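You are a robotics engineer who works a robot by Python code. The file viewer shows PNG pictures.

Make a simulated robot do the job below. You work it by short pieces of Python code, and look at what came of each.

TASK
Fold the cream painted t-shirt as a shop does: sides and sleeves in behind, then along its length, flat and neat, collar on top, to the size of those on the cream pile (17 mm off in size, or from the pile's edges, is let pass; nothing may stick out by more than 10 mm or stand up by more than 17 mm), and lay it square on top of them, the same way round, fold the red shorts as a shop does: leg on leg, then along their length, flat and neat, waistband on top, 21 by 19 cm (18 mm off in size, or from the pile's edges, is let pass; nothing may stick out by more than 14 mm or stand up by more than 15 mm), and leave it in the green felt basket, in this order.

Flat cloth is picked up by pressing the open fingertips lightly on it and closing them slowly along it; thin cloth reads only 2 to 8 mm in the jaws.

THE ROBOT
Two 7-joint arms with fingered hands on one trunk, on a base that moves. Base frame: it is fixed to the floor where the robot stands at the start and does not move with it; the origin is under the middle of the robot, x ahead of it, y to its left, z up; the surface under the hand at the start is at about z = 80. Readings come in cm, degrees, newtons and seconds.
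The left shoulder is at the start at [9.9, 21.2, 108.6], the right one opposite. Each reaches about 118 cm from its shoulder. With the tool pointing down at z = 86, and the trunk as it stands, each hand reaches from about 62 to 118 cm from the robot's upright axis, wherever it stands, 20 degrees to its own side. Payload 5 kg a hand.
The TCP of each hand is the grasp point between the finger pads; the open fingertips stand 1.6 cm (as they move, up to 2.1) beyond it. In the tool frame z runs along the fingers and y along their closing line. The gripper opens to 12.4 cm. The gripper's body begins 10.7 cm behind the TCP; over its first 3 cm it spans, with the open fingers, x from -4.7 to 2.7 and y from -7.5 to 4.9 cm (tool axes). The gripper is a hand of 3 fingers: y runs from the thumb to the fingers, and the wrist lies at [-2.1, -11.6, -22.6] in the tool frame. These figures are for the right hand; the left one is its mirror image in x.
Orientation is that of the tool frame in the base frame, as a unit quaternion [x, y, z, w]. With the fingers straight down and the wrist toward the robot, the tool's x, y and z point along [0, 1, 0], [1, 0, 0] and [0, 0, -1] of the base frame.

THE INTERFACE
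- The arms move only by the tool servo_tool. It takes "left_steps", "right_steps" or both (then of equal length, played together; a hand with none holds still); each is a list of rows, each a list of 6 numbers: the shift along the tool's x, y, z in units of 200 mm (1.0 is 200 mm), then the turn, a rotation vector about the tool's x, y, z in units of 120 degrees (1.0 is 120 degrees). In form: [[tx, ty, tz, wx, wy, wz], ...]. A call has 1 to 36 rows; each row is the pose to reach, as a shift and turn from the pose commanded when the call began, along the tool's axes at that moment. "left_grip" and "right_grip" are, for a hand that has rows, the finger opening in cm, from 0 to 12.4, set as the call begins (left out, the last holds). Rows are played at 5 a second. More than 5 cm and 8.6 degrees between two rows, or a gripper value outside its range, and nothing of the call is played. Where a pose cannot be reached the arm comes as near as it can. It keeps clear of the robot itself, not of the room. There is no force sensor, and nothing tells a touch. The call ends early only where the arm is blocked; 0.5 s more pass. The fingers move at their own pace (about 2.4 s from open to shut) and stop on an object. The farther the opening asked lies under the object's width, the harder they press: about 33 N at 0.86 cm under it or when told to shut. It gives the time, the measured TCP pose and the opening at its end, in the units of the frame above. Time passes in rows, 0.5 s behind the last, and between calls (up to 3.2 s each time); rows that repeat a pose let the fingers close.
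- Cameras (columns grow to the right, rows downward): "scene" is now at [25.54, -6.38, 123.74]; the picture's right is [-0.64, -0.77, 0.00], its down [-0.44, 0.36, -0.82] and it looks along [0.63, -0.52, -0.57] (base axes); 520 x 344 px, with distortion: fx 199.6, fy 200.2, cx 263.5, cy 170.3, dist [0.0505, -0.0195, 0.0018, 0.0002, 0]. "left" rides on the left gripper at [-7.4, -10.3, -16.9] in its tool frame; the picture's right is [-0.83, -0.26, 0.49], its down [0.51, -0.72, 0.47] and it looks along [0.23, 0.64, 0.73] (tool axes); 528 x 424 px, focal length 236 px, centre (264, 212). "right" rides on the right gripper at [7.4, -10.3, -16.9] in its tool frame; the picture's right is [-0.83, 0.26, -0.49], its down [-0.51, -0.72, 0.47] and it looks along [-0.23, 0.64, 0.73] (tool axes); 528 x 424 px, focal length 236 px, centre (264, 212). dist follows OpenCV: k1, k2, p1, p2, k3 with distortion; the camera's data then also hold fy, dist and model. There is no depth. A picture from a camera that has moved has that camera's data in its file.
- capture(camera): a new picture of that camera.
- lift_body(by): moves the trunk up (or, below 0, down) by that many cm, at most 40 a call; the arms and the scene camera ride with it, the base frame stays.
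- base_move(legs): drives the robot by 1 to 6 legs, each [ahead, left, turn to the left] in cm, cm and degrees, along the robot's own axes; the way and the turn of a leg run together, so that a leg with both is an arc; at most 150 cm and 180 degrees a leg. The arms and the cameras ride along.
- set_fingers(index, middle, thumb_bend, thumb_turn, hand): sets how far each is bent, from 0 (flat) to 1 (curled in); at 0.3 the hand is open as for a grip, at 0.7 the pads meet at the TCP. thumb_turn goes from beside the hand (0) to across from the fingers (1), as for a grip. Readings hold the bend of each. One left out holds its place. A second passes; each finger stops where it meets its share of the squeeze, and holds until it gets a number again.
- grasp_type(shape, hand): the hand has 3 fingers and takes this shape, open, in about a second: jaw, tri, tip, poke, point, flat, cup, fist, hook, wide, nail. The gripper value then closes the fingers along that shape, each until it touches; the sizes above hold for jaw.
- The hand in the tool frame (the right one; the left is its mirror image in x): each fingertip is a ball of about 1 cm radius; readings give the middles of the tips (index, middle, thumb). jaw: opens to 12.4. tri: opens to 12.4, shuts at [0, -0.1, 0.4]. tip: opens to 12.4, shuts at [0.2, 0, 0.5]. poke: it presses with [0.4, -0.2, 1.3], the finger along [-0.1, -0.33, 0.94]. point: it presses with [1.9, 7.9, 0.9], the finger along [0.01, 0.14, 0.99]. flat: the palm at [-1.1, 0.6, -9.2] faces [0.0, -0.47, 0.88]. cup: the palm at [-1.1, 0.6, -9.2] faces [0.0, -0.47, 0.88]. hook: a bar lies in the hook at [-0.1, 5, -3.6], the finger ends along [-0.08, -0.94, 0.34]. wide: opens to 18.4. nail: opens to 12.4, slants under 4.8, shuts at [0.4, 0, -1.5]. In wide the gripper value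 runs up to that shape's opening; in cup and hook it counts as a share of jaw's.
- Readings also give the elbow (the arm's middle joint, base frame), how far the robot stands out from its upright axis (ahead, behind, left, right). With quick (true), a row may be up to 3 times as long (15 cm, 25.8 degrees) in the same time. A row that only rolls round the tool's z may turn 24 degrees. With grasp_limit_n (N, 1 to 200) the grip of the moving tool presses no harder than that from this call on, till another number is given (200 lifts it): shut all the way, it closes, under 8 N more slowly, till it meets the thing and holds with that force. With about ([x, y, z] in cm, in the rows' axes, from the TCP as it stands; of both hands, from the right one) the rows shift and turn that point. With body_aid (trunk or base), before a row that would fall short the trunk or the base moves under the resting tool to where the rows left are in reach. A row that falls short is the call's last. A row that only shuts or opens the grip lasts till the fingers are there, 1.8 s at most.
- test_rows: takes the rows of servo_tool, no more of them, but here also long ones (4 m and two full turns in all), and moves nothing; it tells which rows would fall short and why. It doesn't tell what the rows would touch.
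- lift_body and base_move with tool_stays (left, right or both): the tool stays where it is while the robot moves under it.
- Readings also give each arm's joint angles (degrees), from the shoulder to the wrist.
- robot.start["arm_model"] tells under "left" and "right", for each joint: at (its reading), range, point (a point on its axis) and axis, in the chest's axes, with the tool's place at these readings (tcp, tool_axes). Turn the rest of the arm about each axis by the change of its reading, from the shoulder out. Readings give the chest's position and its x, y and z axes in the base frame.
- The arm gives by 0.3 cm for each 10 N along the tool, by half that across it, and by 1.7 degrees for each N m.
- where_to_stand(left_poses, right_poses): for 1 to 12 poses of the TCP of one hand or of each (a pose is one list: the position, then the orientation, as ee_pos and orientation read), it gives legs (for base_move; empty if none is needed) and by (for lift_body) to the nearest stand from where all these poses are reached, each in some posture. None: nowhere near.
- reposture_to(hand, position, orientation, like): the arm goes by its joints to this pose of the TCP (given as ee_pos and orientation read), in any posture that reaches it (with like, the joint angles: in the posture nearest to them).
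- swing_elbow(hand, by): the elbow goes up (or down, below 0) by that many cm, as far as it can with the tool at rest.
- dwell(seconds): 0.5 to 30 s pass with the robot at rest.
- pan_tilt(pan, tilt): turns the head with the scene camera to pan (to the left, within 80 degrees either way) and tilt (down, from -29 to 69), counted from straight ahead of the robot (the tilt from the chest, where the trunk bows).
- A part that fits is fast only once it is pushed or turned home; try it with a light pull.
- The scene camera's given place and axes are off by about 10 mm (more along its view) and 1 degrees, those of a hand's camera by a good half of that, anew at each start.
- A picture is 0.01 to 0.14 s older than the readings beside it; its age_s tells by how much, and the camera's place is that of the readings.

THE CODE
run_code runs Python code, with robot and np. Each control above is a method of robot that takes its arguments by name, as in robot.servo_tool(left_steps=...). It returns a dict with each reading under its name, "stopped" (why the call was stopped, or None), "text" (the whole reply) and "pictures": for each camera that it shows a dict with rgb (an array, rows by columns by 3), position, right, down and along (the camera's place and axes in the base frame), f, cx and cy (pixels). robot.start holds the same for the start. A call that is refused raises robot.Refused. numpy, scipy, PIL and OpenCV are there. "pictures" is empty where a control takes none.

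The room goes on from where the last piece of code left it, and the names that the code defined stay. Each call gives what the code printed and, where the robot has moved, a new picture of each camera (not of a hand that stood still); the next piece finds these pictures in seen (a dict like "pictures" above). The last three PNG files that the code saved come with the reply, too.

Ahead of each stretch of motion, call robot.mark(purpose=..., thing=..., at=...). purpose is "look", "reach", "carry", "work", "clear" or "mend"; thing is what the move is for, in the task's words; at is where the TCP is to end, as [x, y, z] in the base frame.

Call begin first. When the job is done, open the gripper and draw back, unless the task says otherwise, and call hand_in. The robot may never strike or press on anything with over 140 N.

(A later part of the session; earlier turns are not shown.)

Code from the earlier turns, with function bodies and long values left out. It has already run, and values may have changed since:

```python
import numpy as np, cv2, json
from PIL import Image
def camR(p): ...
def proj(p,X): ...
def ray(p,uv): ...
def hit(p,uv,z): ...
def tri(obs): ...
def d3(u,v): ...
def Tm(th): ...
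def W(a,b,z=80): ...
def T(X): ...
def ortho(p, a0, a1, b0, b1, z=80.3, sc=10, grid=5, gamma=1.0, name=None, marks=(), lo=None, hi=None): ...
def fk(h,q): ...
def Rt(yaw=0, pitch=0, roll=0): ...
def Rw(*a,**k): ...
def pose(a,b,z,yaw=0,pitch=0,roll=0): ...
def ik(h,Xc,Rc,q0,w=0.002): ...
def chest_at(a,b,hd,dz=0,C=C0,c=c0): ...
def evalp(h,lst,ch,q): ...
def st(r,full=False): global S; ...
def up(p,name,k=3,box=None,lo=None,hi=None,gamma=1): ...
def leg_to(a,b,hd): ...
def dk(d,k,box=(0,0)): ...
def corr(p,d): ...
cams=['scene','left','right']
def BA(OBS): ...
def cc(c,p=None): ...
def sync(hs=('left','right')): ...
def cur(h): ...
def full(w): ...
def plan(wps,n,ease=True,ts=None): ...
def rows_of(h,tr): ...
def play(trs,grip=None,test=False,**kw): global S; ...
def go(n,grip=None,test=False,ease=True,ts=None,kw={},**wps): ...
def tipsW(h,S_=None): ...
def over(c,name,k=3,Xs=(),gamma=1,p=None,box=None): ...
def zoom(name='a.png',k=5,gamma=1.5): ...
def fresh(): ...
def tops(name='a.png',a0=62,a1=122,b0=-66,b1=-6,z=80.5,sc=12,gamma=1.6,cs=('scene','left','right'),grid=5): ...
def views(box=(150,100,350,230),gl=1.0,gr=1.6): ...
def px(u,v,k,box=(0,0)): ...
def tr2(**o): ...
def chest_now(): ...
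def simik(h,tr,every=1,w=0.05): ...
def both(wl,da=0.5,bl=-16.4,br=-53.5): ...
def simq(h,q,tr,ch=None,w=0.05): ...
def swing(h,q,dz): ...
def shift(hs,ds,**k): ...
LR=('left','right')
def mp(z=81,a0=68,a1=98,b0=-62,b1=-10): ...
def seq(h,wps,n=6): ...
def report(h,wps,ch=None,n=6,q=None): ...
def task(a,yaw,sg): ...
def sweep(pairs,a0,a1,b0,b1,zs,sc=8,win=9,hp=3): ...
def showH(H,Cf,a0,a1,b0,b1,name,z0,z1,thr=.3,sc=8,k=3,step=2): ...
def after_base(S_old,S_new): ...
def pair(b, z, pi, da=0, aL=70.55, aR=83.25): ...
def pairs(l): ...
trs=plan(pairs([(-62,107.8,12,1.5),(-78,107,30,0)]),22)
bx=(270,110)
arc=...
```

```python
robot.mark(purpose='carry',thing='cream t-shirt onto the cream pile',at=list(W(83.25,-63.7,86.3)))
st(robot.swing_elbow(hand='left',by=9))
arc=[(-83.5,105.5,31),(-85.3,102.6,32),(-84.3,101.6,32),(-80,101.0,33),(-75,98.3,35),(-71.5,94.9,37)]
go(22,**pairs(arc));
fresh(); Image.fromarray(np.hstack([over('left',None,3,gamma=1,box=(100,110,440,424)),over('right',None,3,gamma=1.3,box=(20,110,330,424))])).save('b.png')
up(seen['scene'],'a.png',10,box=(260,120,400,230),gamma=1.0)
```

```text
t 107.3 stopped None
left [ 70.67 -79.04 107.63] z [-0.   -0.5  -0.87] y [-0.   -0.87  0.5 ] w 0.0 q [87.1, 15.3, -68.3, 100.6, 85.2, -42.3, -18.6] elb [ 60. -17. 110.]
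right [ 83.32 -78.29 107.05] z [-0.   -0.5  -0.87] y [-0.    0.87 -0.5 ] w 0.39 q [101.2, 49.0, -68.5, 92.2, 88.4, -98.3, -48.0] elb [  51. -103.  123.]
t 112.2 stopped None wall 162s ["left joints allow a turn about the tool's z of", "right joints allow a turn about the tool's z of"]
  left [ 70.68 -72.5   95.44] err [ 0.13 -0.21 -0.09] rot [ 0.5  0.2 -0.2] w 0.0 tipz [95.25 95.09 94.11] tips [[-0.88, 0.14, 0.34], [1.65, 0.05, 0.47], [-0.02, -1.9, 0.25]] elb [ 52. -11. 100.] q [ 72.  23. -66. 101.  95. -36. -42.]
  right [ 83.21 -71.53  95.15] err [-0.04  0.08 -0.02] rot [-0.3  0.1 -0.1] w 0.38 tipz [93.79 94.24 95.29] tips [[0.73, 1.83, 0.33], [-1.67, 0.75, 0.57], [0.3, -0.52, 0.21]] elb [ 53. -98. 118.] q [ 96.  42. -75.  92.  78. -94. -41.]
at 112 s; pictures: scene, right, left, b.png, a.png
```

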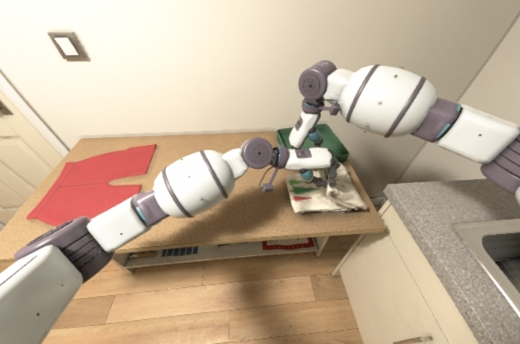

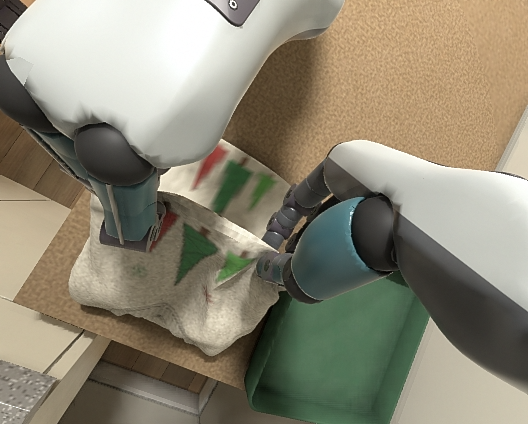

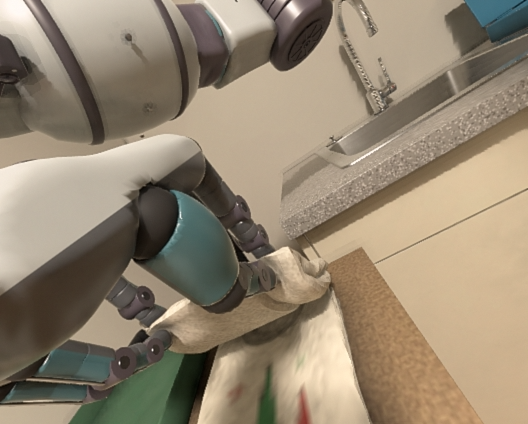

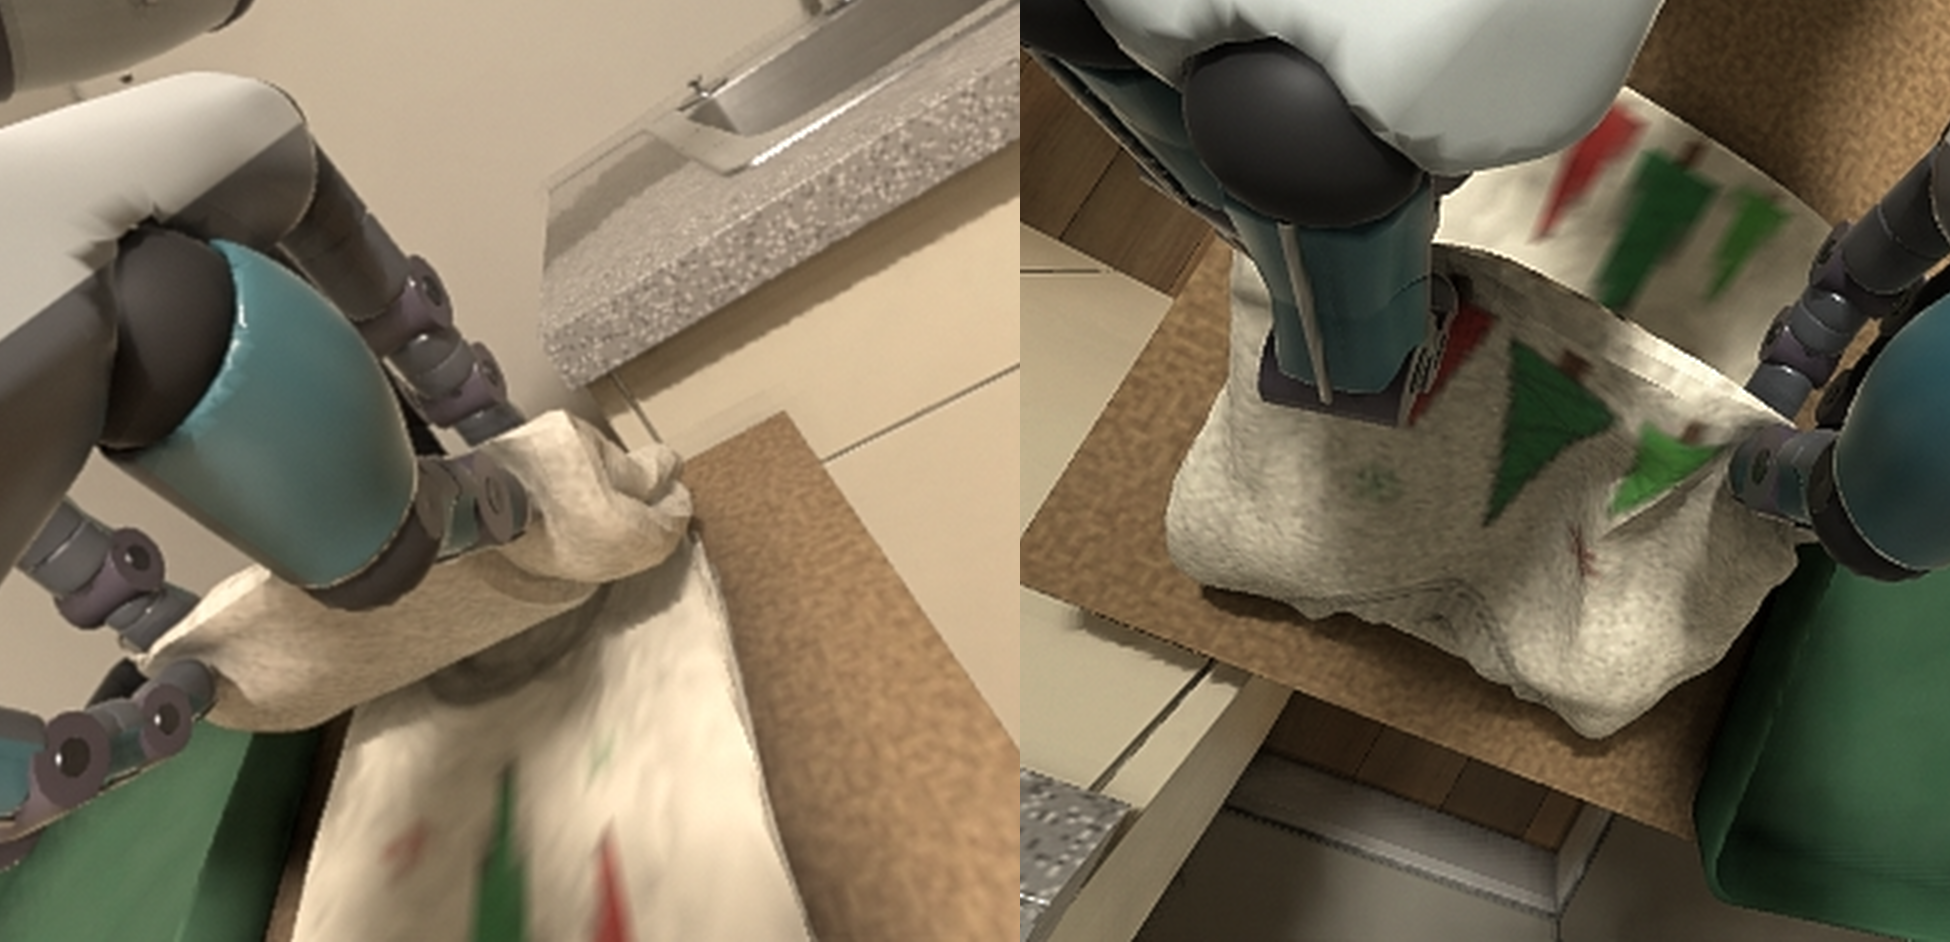

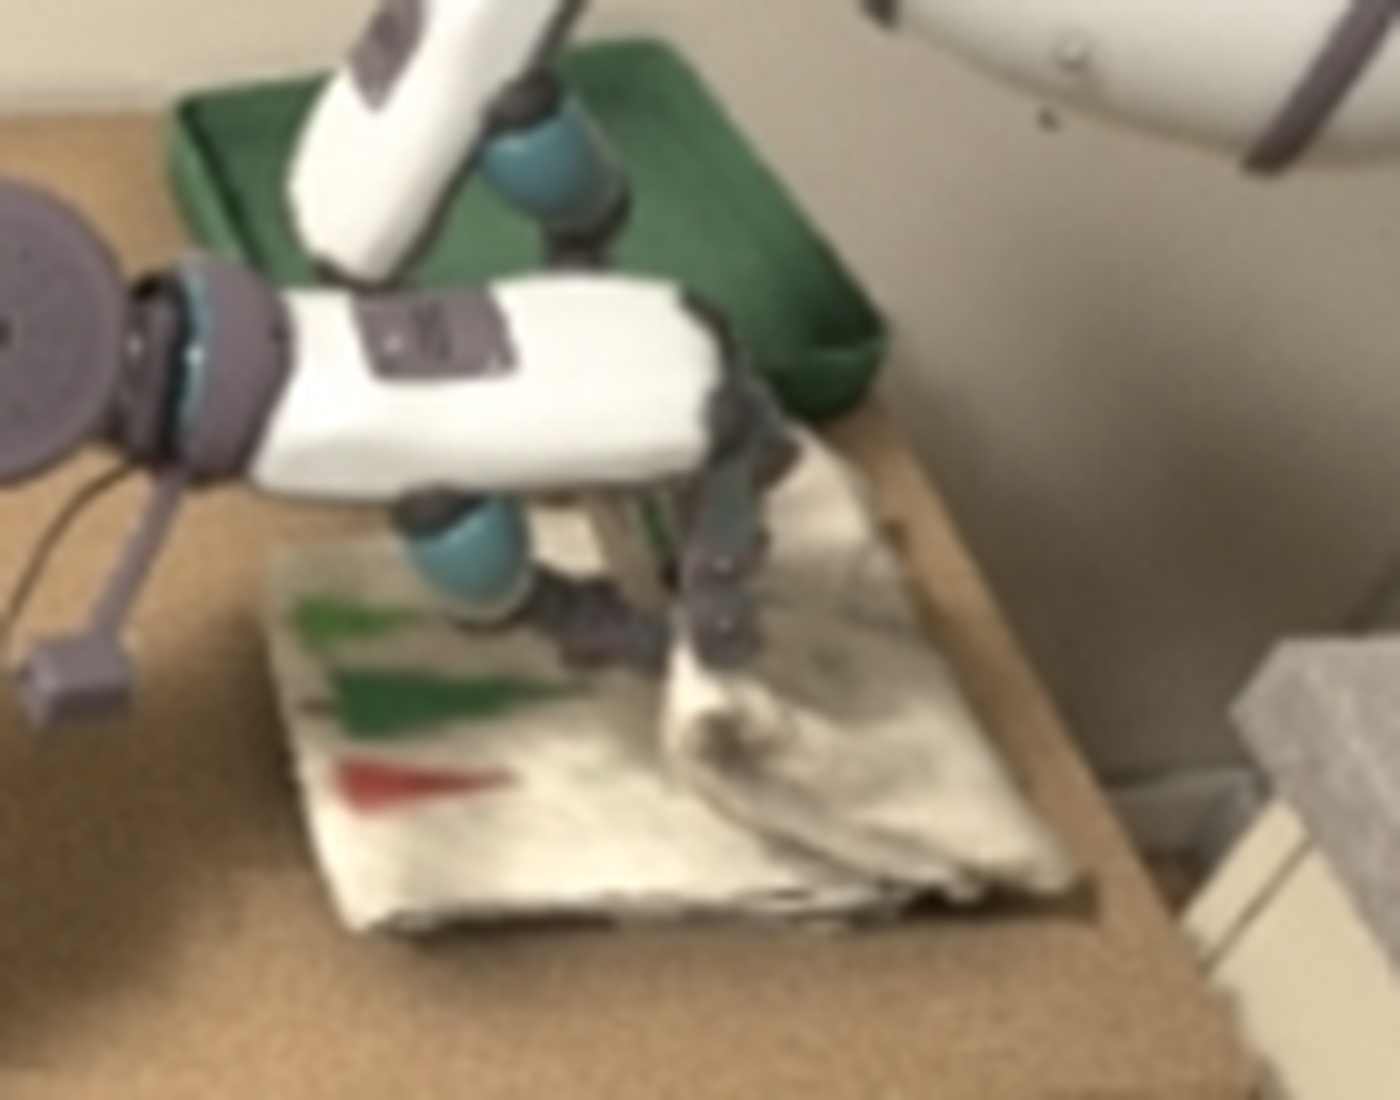

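```python
go(12,**pairs([(-67.6,90.3,41),(-65.5,87.5,43),(-63.9,86.2,43)]));
def pv():
    fresh(); Image.fromarray(np.hstack([over('left',None,3,gamma=1,box=(100,110,440,424)),over('right',None,3,gamma=1.3,box=(0,110,330,424))])).save('b.png')
    up(seen['scene'],'a.png',10,box=(255,130,385,230),gamma=1.2)
    Image.fromarray(np.hstack([ortho(cc(c),64,92,-90,-58,z=85.5,sc=24,grid=2,gamma=1.5) for c in ('scene','right')])).save('c.png')
pv()
```

```text
t 115.6 stopped None wall 121s ["left joints allow a turn about the tool's z of", "right joints allow a turn about the tool's z of"]
  left [ 70.51 -64.84  87.07] err [-0.04 -0.22  0.15] rot [-0.  -0.  -0.1] w 0.0 tipz [86.92 86.75 85.59] tips [[-0.88, 0.14, 0.34], [1.78, 0.0, 0.44], [-0.02, -1.9, 0.25]] elb [44. -7. 94.] q [ 58.  27. -57.  97. 111. -40. -69.]
  right [ 83.43 -64.13  86.54] err [ 0.18 -0.15  0.03] rot [ 0.  -0.1 -0.1] w 0.33 tipz [85.13 85.61 86.74] tips [[0.79, 1.68, 0.36], [-1.67, 0.75, 0.57], [0.3, -0.52, 0.21]] elb [ 57. -91. 114.] q [ 92.  32. -81.  87.  69. -92. -36.]
at 116 s; pictures: scene, right, left, a.png, c.png
```

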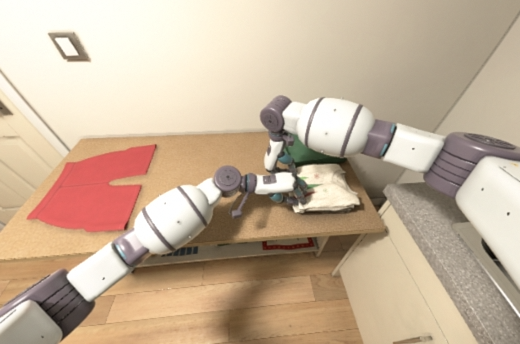

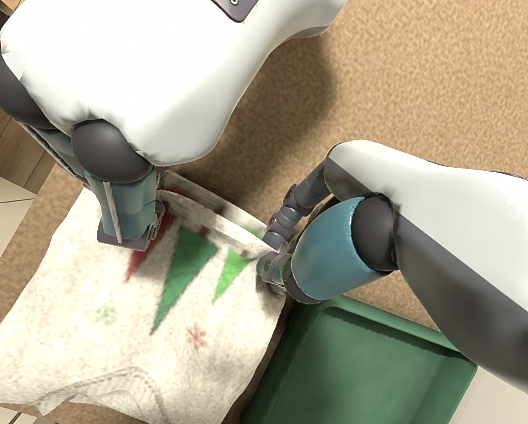

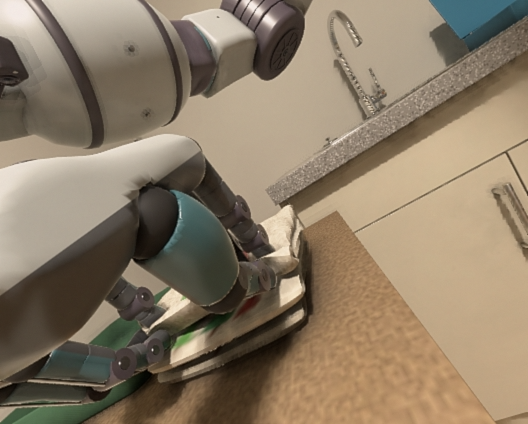

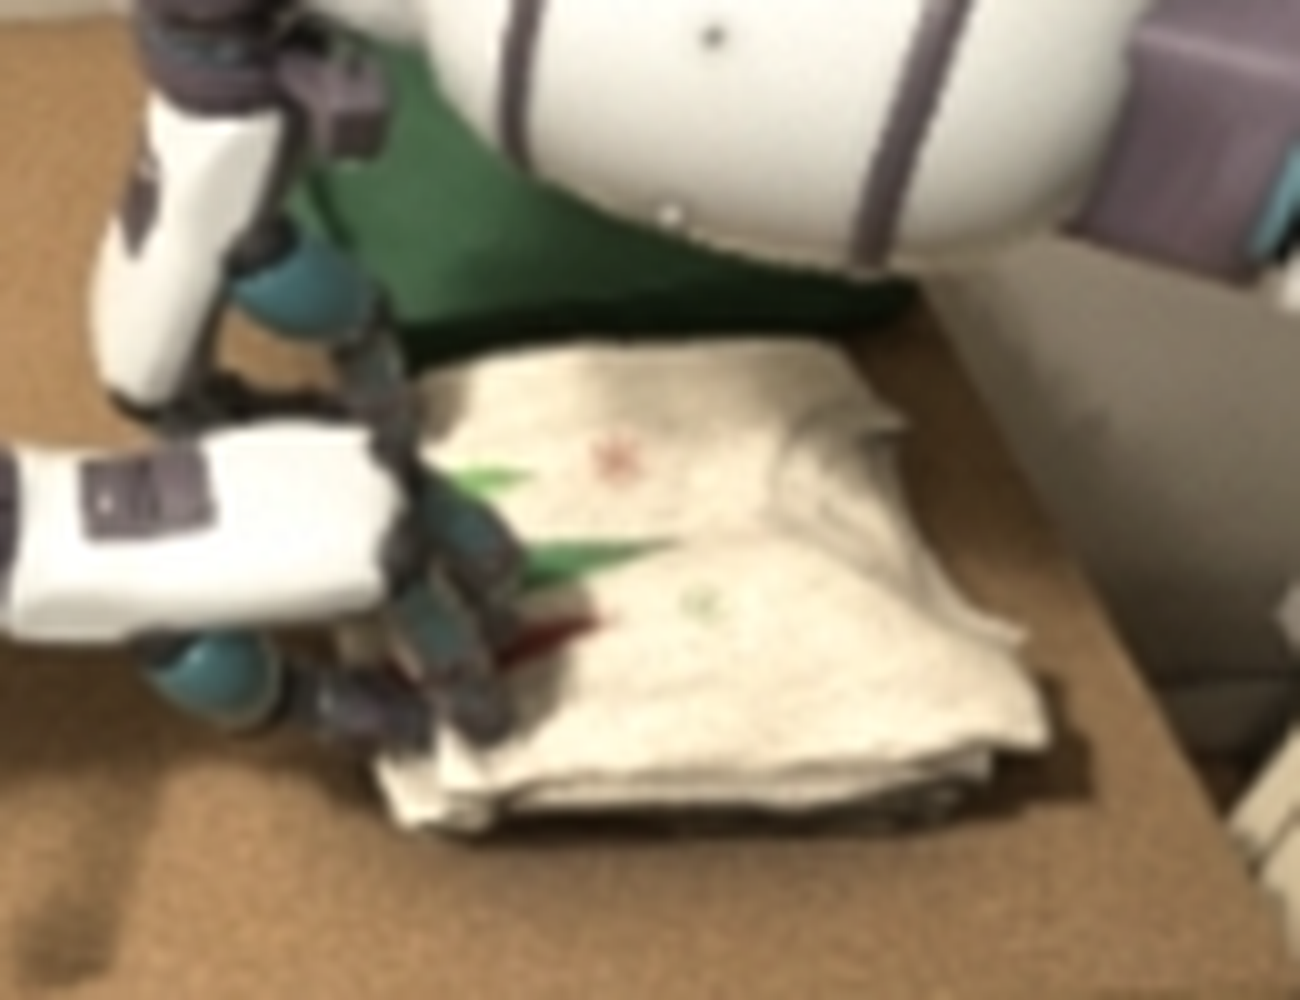

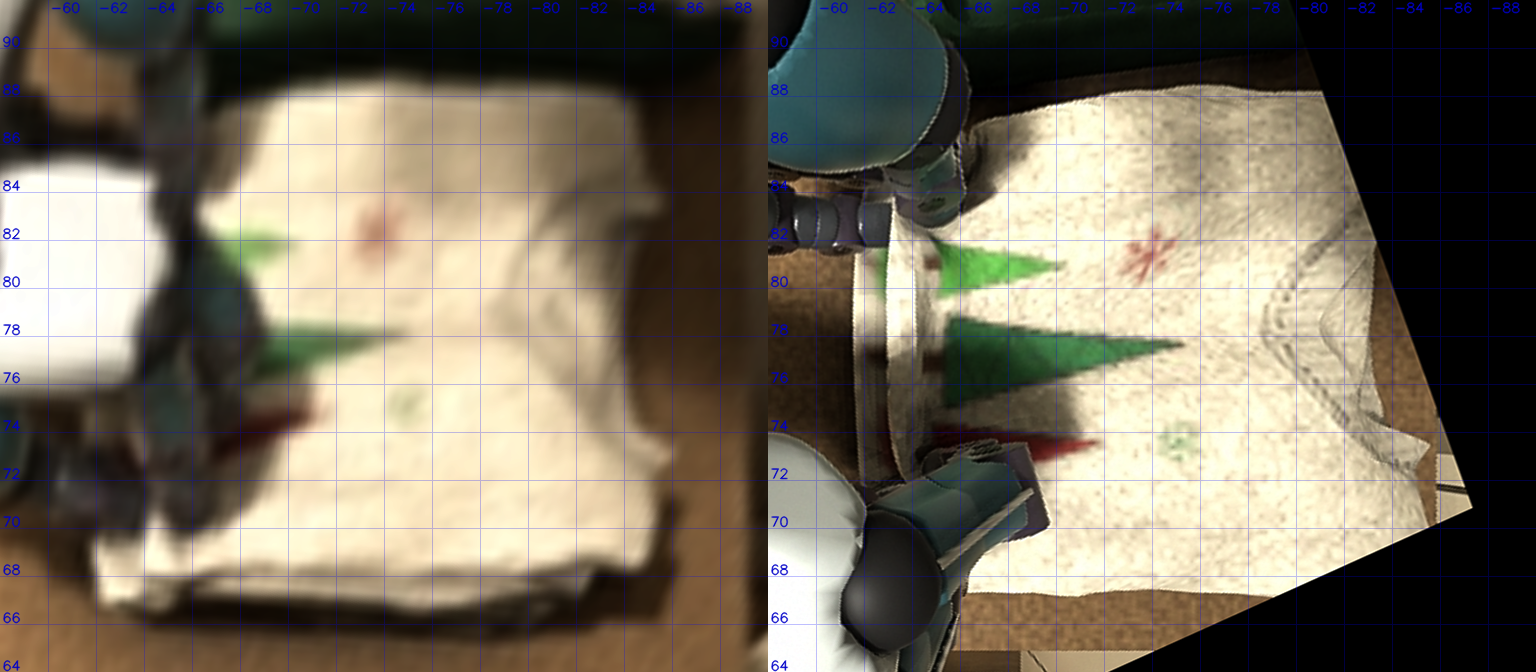

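```python
P8={k:dict(v) for k,v in seen.items()}
bx=(255,130)
print('near collar tip',tr2(scene=px(1027,637,10,bx),right=(45,415)))
print('near shoulder',tr2(scene=px(1045,745,10,bx),left=(291,206)))
print('rfl',tr2(scene=px(617,457,10,bx),right=(196,337)),'gfl',tr2(scene=px(703,602,10,bx),right=(106,314)),'gtip',tr2(scene=px(682,542,10,bx),right=(152,336)))
over('left','a.png',8,gamma=1,box=(140,190,330,400)); over('right','b.png',4,gamma=1.8,box=(0,150,330,424));
print([T(cc(c)['position']).round(1) for c in cams])
```

```text
near collar tip (array([ 73.5, -86.6,  84.6]), [[0.0, -0.0], [0.0, -0.0]])
near shoulder (array([ 67.9, -84.1,  86.6]), [[-0.1, -0.5], [1.0, -0.0]])
rfl (array([ 81., -73.,  87.]), [[-0.3, 0.3], [-0.3, 2.0]]) gfl (array([ 73.8, -74. ,  87.3]), [[-0.4, 0.3], [-0.9, 2.5]]) gtip (array([ 77.8, -75. ,  85.9]), [[0.2, -0.1], [0.2, -0.9]])
[array([ 32.2, -48.2, 142.8]), array([ 63.1, -45.6,  92.2]), array([ 75.6, -60.1, 106.1])]
at 116 s; pictures: a.png, b.png
```

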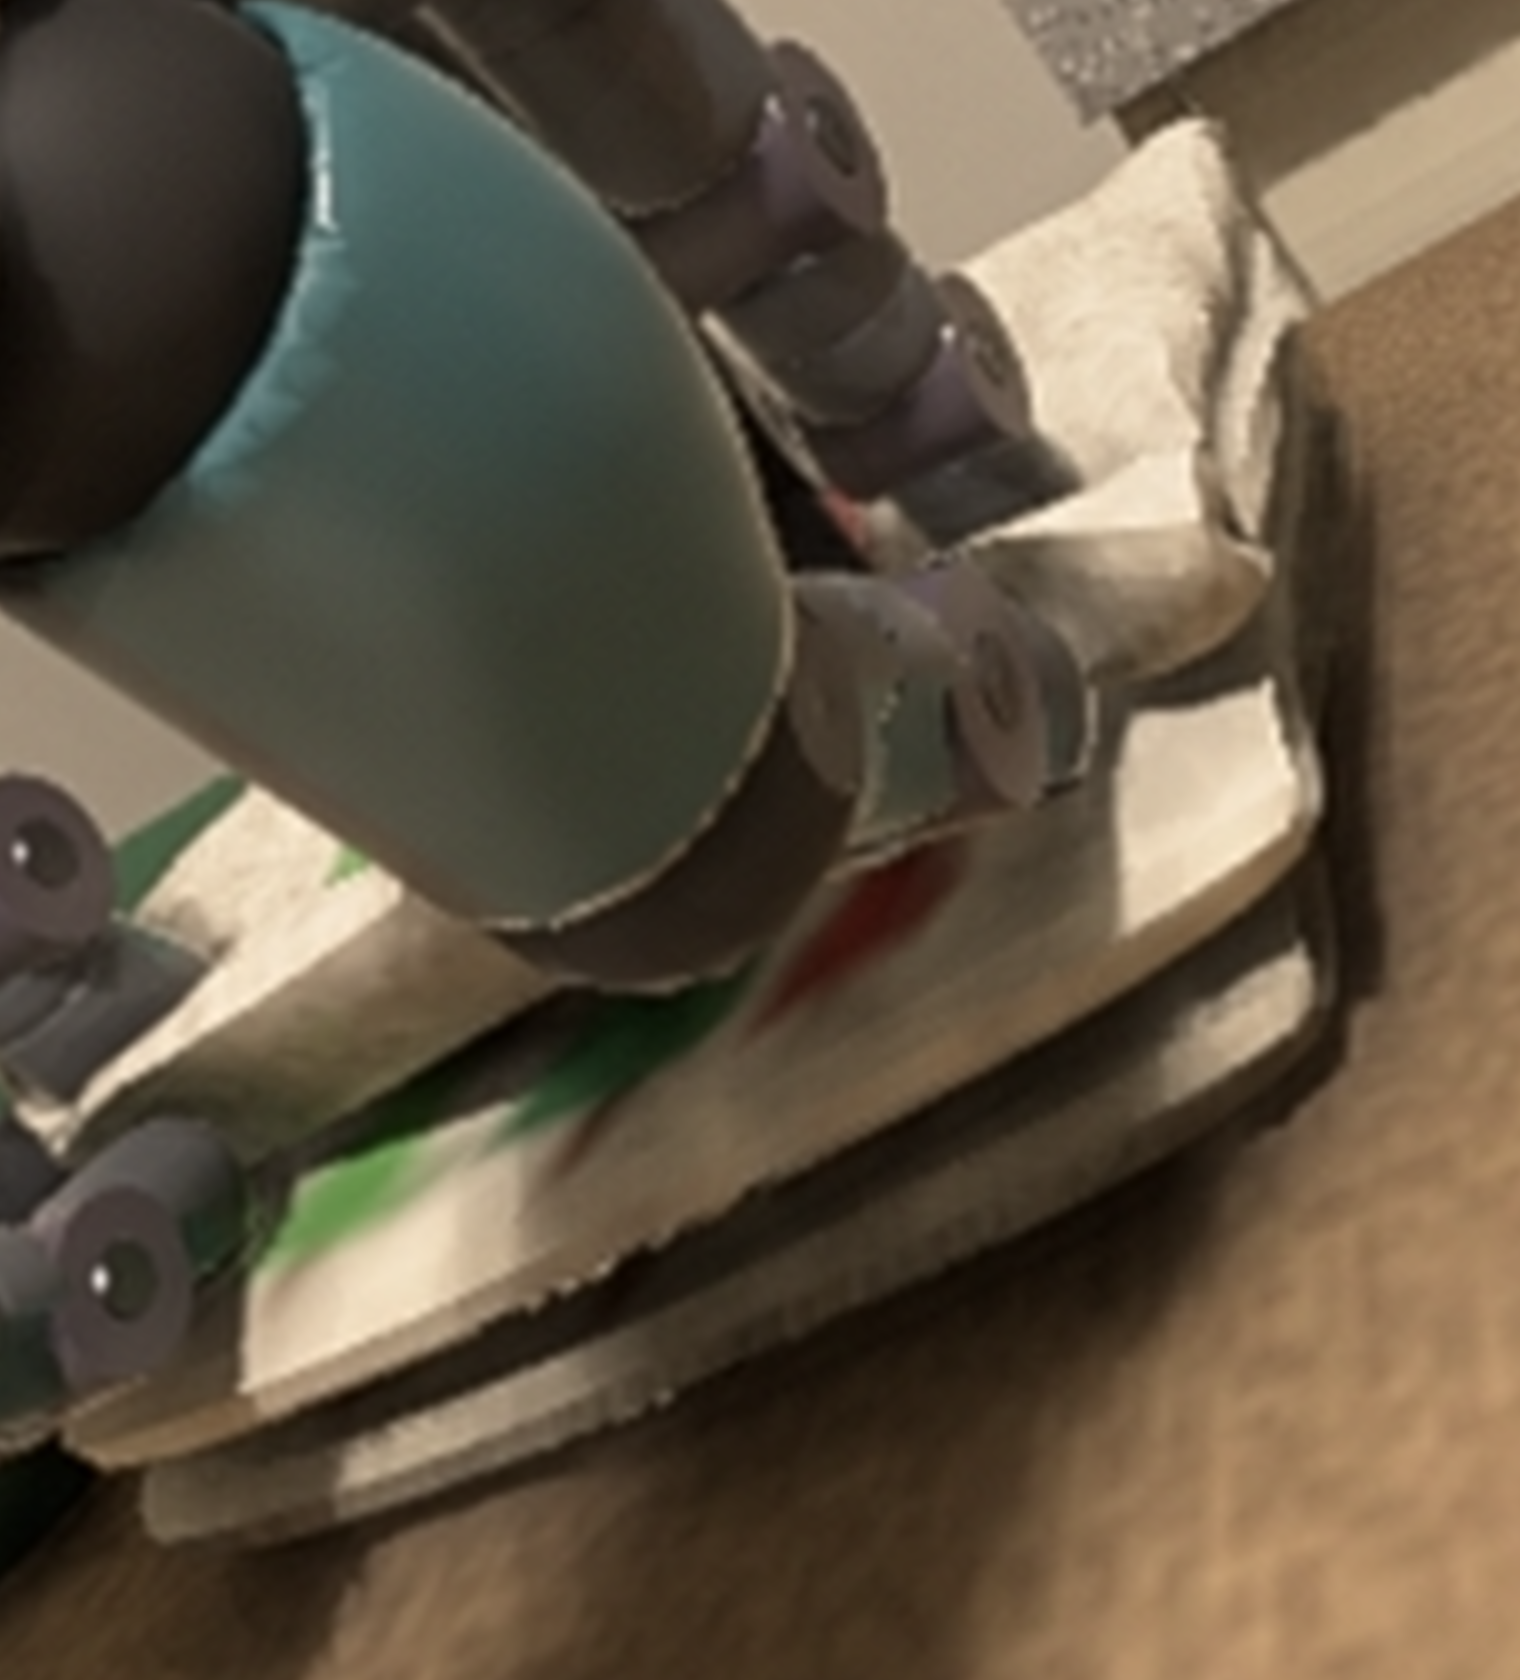

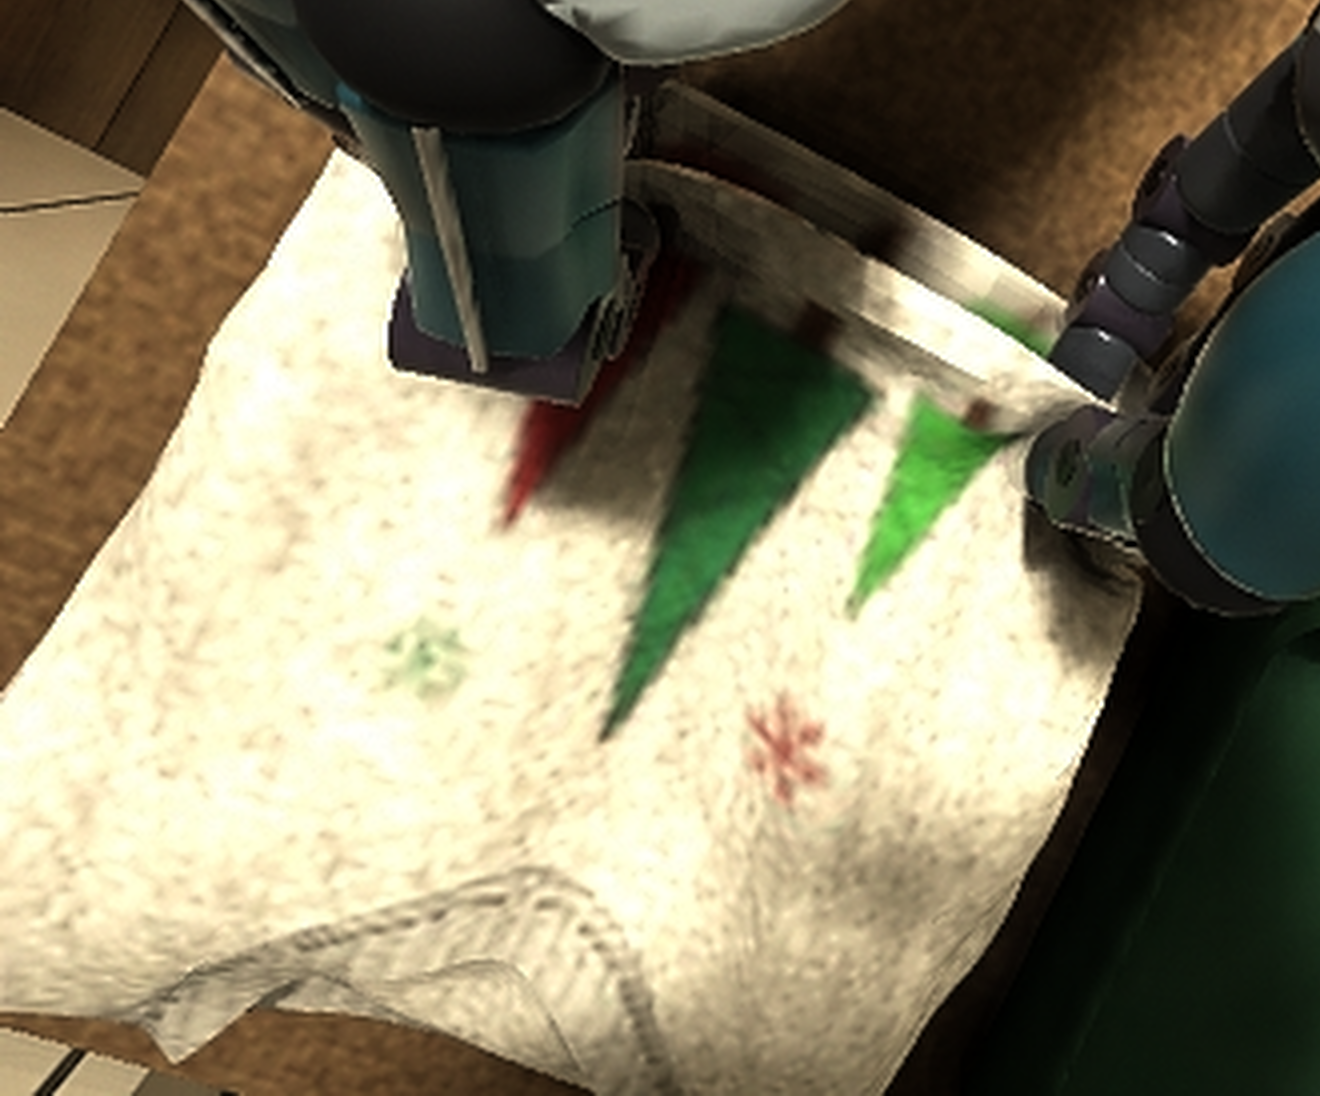

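```python
robot.mark(purpose='carry',thing='cream t-shirt onto the cream pile',at=list(W(83.25,-62.8,86.1)))
l=cur('left'); r_=cur('right')
go(5,left=[l+full((-.05,1.65,-.8))],right=[r_+full((-.1,1.25,-.35))]);
robot.mark(purpose='clear',thing='cream t-shirt',at=list(W(85,-60,101)))
shift(LR,[(0,.3,.1),(0,.5,.2)],grip=2.2);
l=cur('left'); r_=cur('right')
go(16,grip=4.2,left=[l+full((0,2.2,1.2)),l+full((0,4.5,5,0,-6)),(74,-56,100,-90,0)],right=[r_+full((0,2.2,1.2)),r_+full((0.5,3.8,5.5,0,5)),(88,-63,101,90,-25)]);
pv()
```

```text
t 117.2 stopped None wall 57s ["left joints allow a turn about the tool's z of", "right joints allow a turn about the tool's z of"]
  left [ 70.51 -63.25  86.51] err [ 0.01 -0.28  0.39] rot [-0.  -0.1  0. ] w 0.0 tipz [86.36 86.3  85.03] tips [[-0.88, 0.14, 0.34], [1.77, 0.09, 0.37], [-0.02, -1.9, 0.25]] elb [43. -7. 94.] q [ 57.  28. -55.  97. 112. -41. -70.]
  right [ 83.13 -62.93  86.09] err [-0.02 -0.2  -0.07] rot [ 0.  -0.1 -0.1] w 0.25 tipz [84.67 85.36 86.29] tips [[0.74, 1.72, 0.34], [-1.82, 0.61, 0.43], [0.3, -0.52, 0.21]] elb [ 58. -90. 114.] q [ 92.  31. -81.  87.  69. -92. -35.]
t 118.1 stopped None wall 33s ["left joints allow a turn about the tool's z of", "right joints allow a turn about the tool's z of"]
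  left [ 70.6  -62.73  86.59] err [ 0.1  -0.26  0.27] rot [ 0.2 -0.1  0. ] w 2.38 tipz [87.85 87.79 84.95] tips [[-0.87, 2.35, 0.46], [1.61, 2.31, 0.5], [-0.02, -2.04, 0.35]] elb [43. -6. 94.] q [ 57.  29. -55.  98. 112. -42. -70.]
  right [ 83.22 -62.31  86.38] err [ 0.07 -0.08  0.02] rot [-0.  -0.2 -0.1] w 2.13 tipz [84.71 84.56 87.74] tips [[0.86, 1.86, 0.54], [-1.49, 2.16, 0.48], [-0.02, -2.42, 0.39]] elb [ 58. -90. 114.] q [ 92.  30. -81.  87.  69. -92. -35.]
t 121.8 stopped None wall 37s ["left joints allow a turn about the tool's z of", "right joints allow a turn about the tool's z of"]
  left [ 74.   -56.18 100.14] err [ 0.   -0.18  0.14] rot [ 0.   0.2 -0.2] w 4.42 tipz [99.56 99.56 99.83] tips [[-0.89, 3.13, 0.57], [1.58, 3.13, 0.58], [-0.06, -3.19, 0.31]] elb [ 58.  -5. 115.] q [ 93.  31. -72. 104.  88. -67. -22.]
  right [ 88.04 -63.24 100.72] err [ 0.04 -0.24 -0.28] rot [-0.  -0.1 -0.1] w 4.24 tipz [ 99.05  99.07 101.68] tips [[0.95, 3.01, 0.44], [-1.53, 2.94, 0.45], [-0.02, -3.15, 0.41]] elb [ 57. -93. 118.] q [ 97.  34. -68.  84.  84. -92. -43.]
at 122 s; pictures: scene, right, left, a.png, c.png
```

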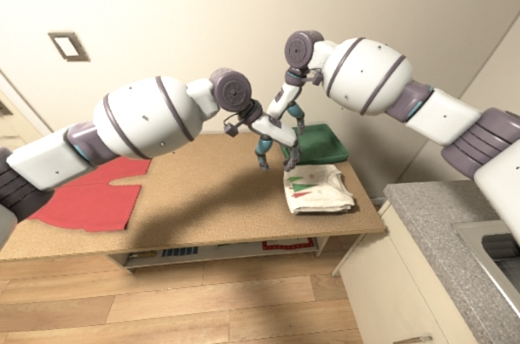

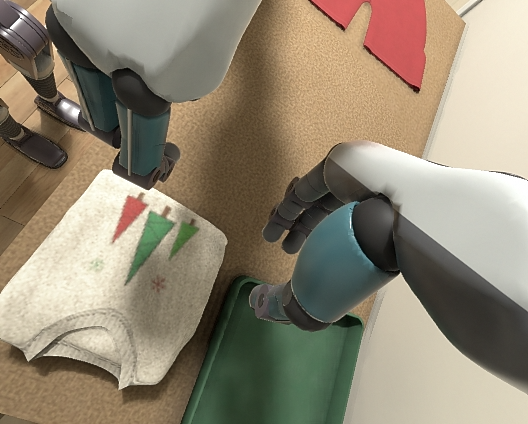

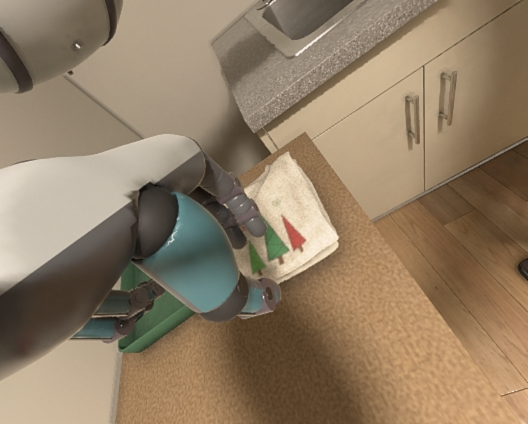

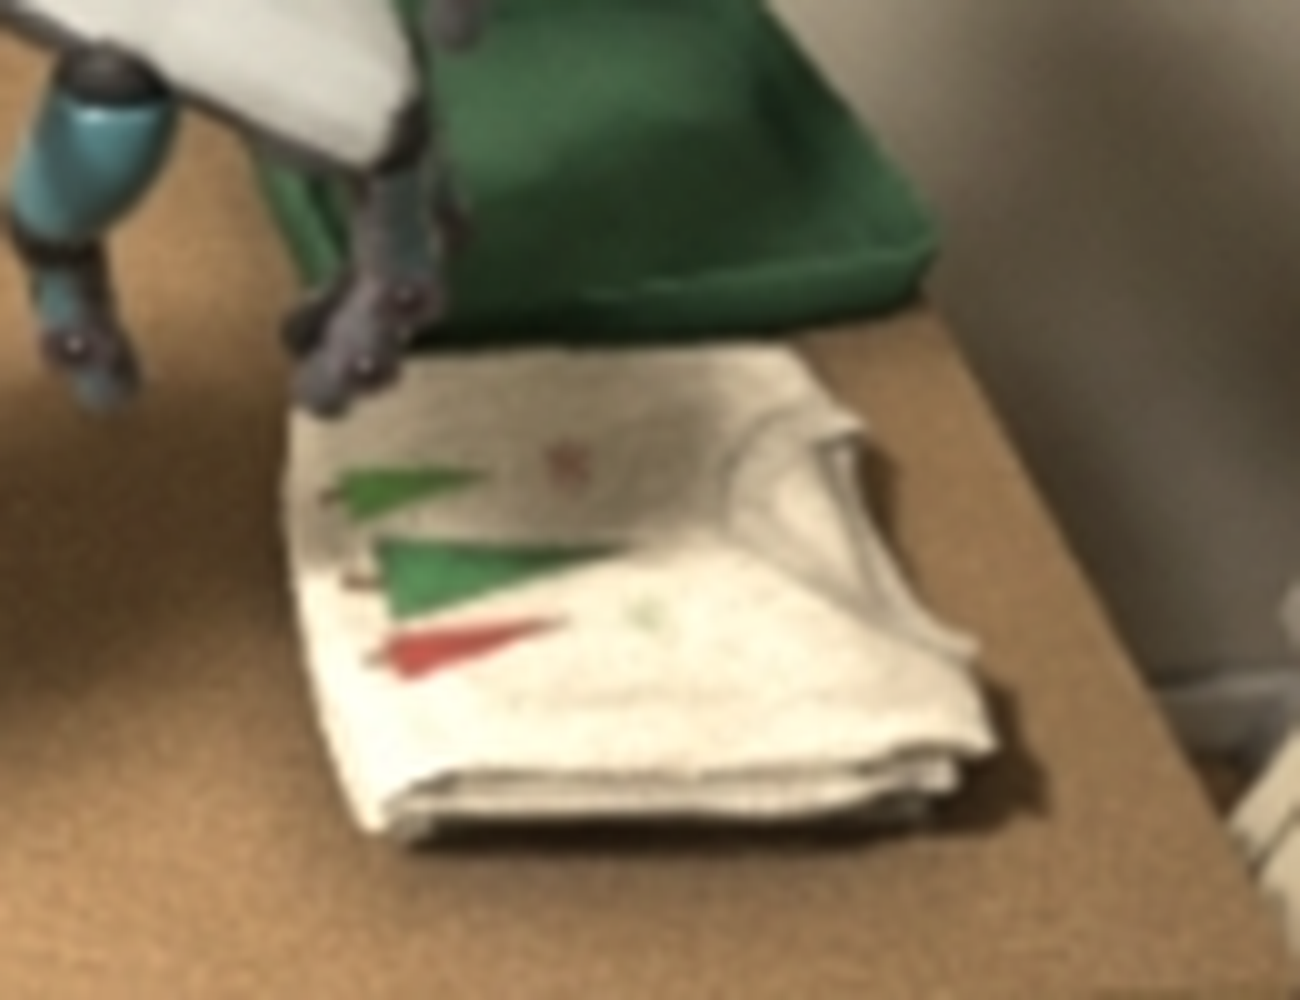

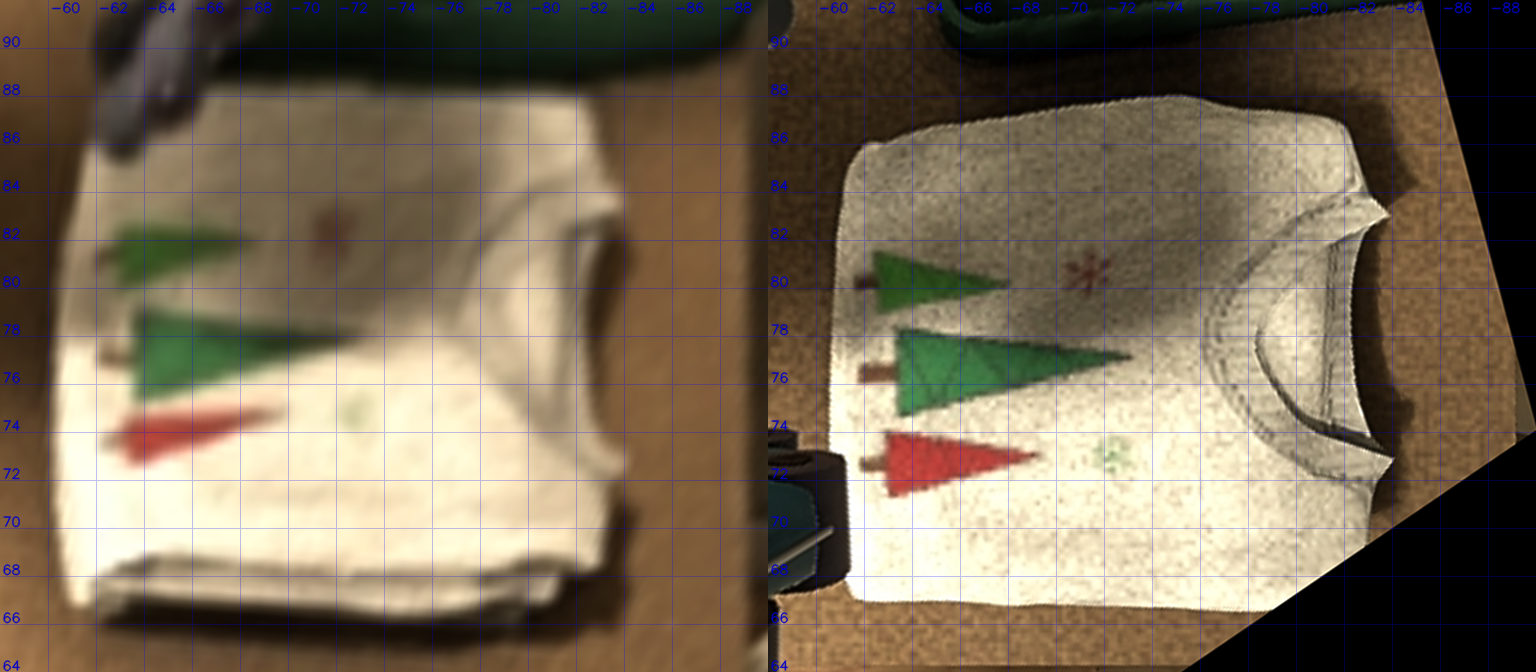

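```python
P9={k:dict(v) for k,v in seen.items()}
H,Cf=sweep([cc('left'),cc('right')],64,92,-90,-58,np.arange(83,90,.1),sc=10,win=14,hp=4)
showH(H,Cf,64,92,-90,-58,'a.png',84,89,thr=.2,sc=10,k=3)
Image.fromarray(np.hstack([ortho(cc(c),64,92,-90,-58,z=86.3,sc=24,grid=2,gamma=1.5) for c in ('left','right')])).save('b.png')
Image.fromarray(np.hstack([over('left',None,7,gamma=1.5,box=(230,140,350,290)),over('right',None,4,gamma=1.6,box=(0,150,245,412))[:1050]if False else cv2.resize(over('right',None,4,gamma=1.6,box=(0,150,245,412)),(980,1050))])).save('c.png')
print([T(cc(c)['position']).round(1) for c in cams])
```

```text
[array([ 32.2, -48.3, 142.8]), array([ 66.5, -45.4, 116.8]), array([ 80.1, -65.4, 120.7])]
at 122 s; pictures: a.png, b.png, c.png
```

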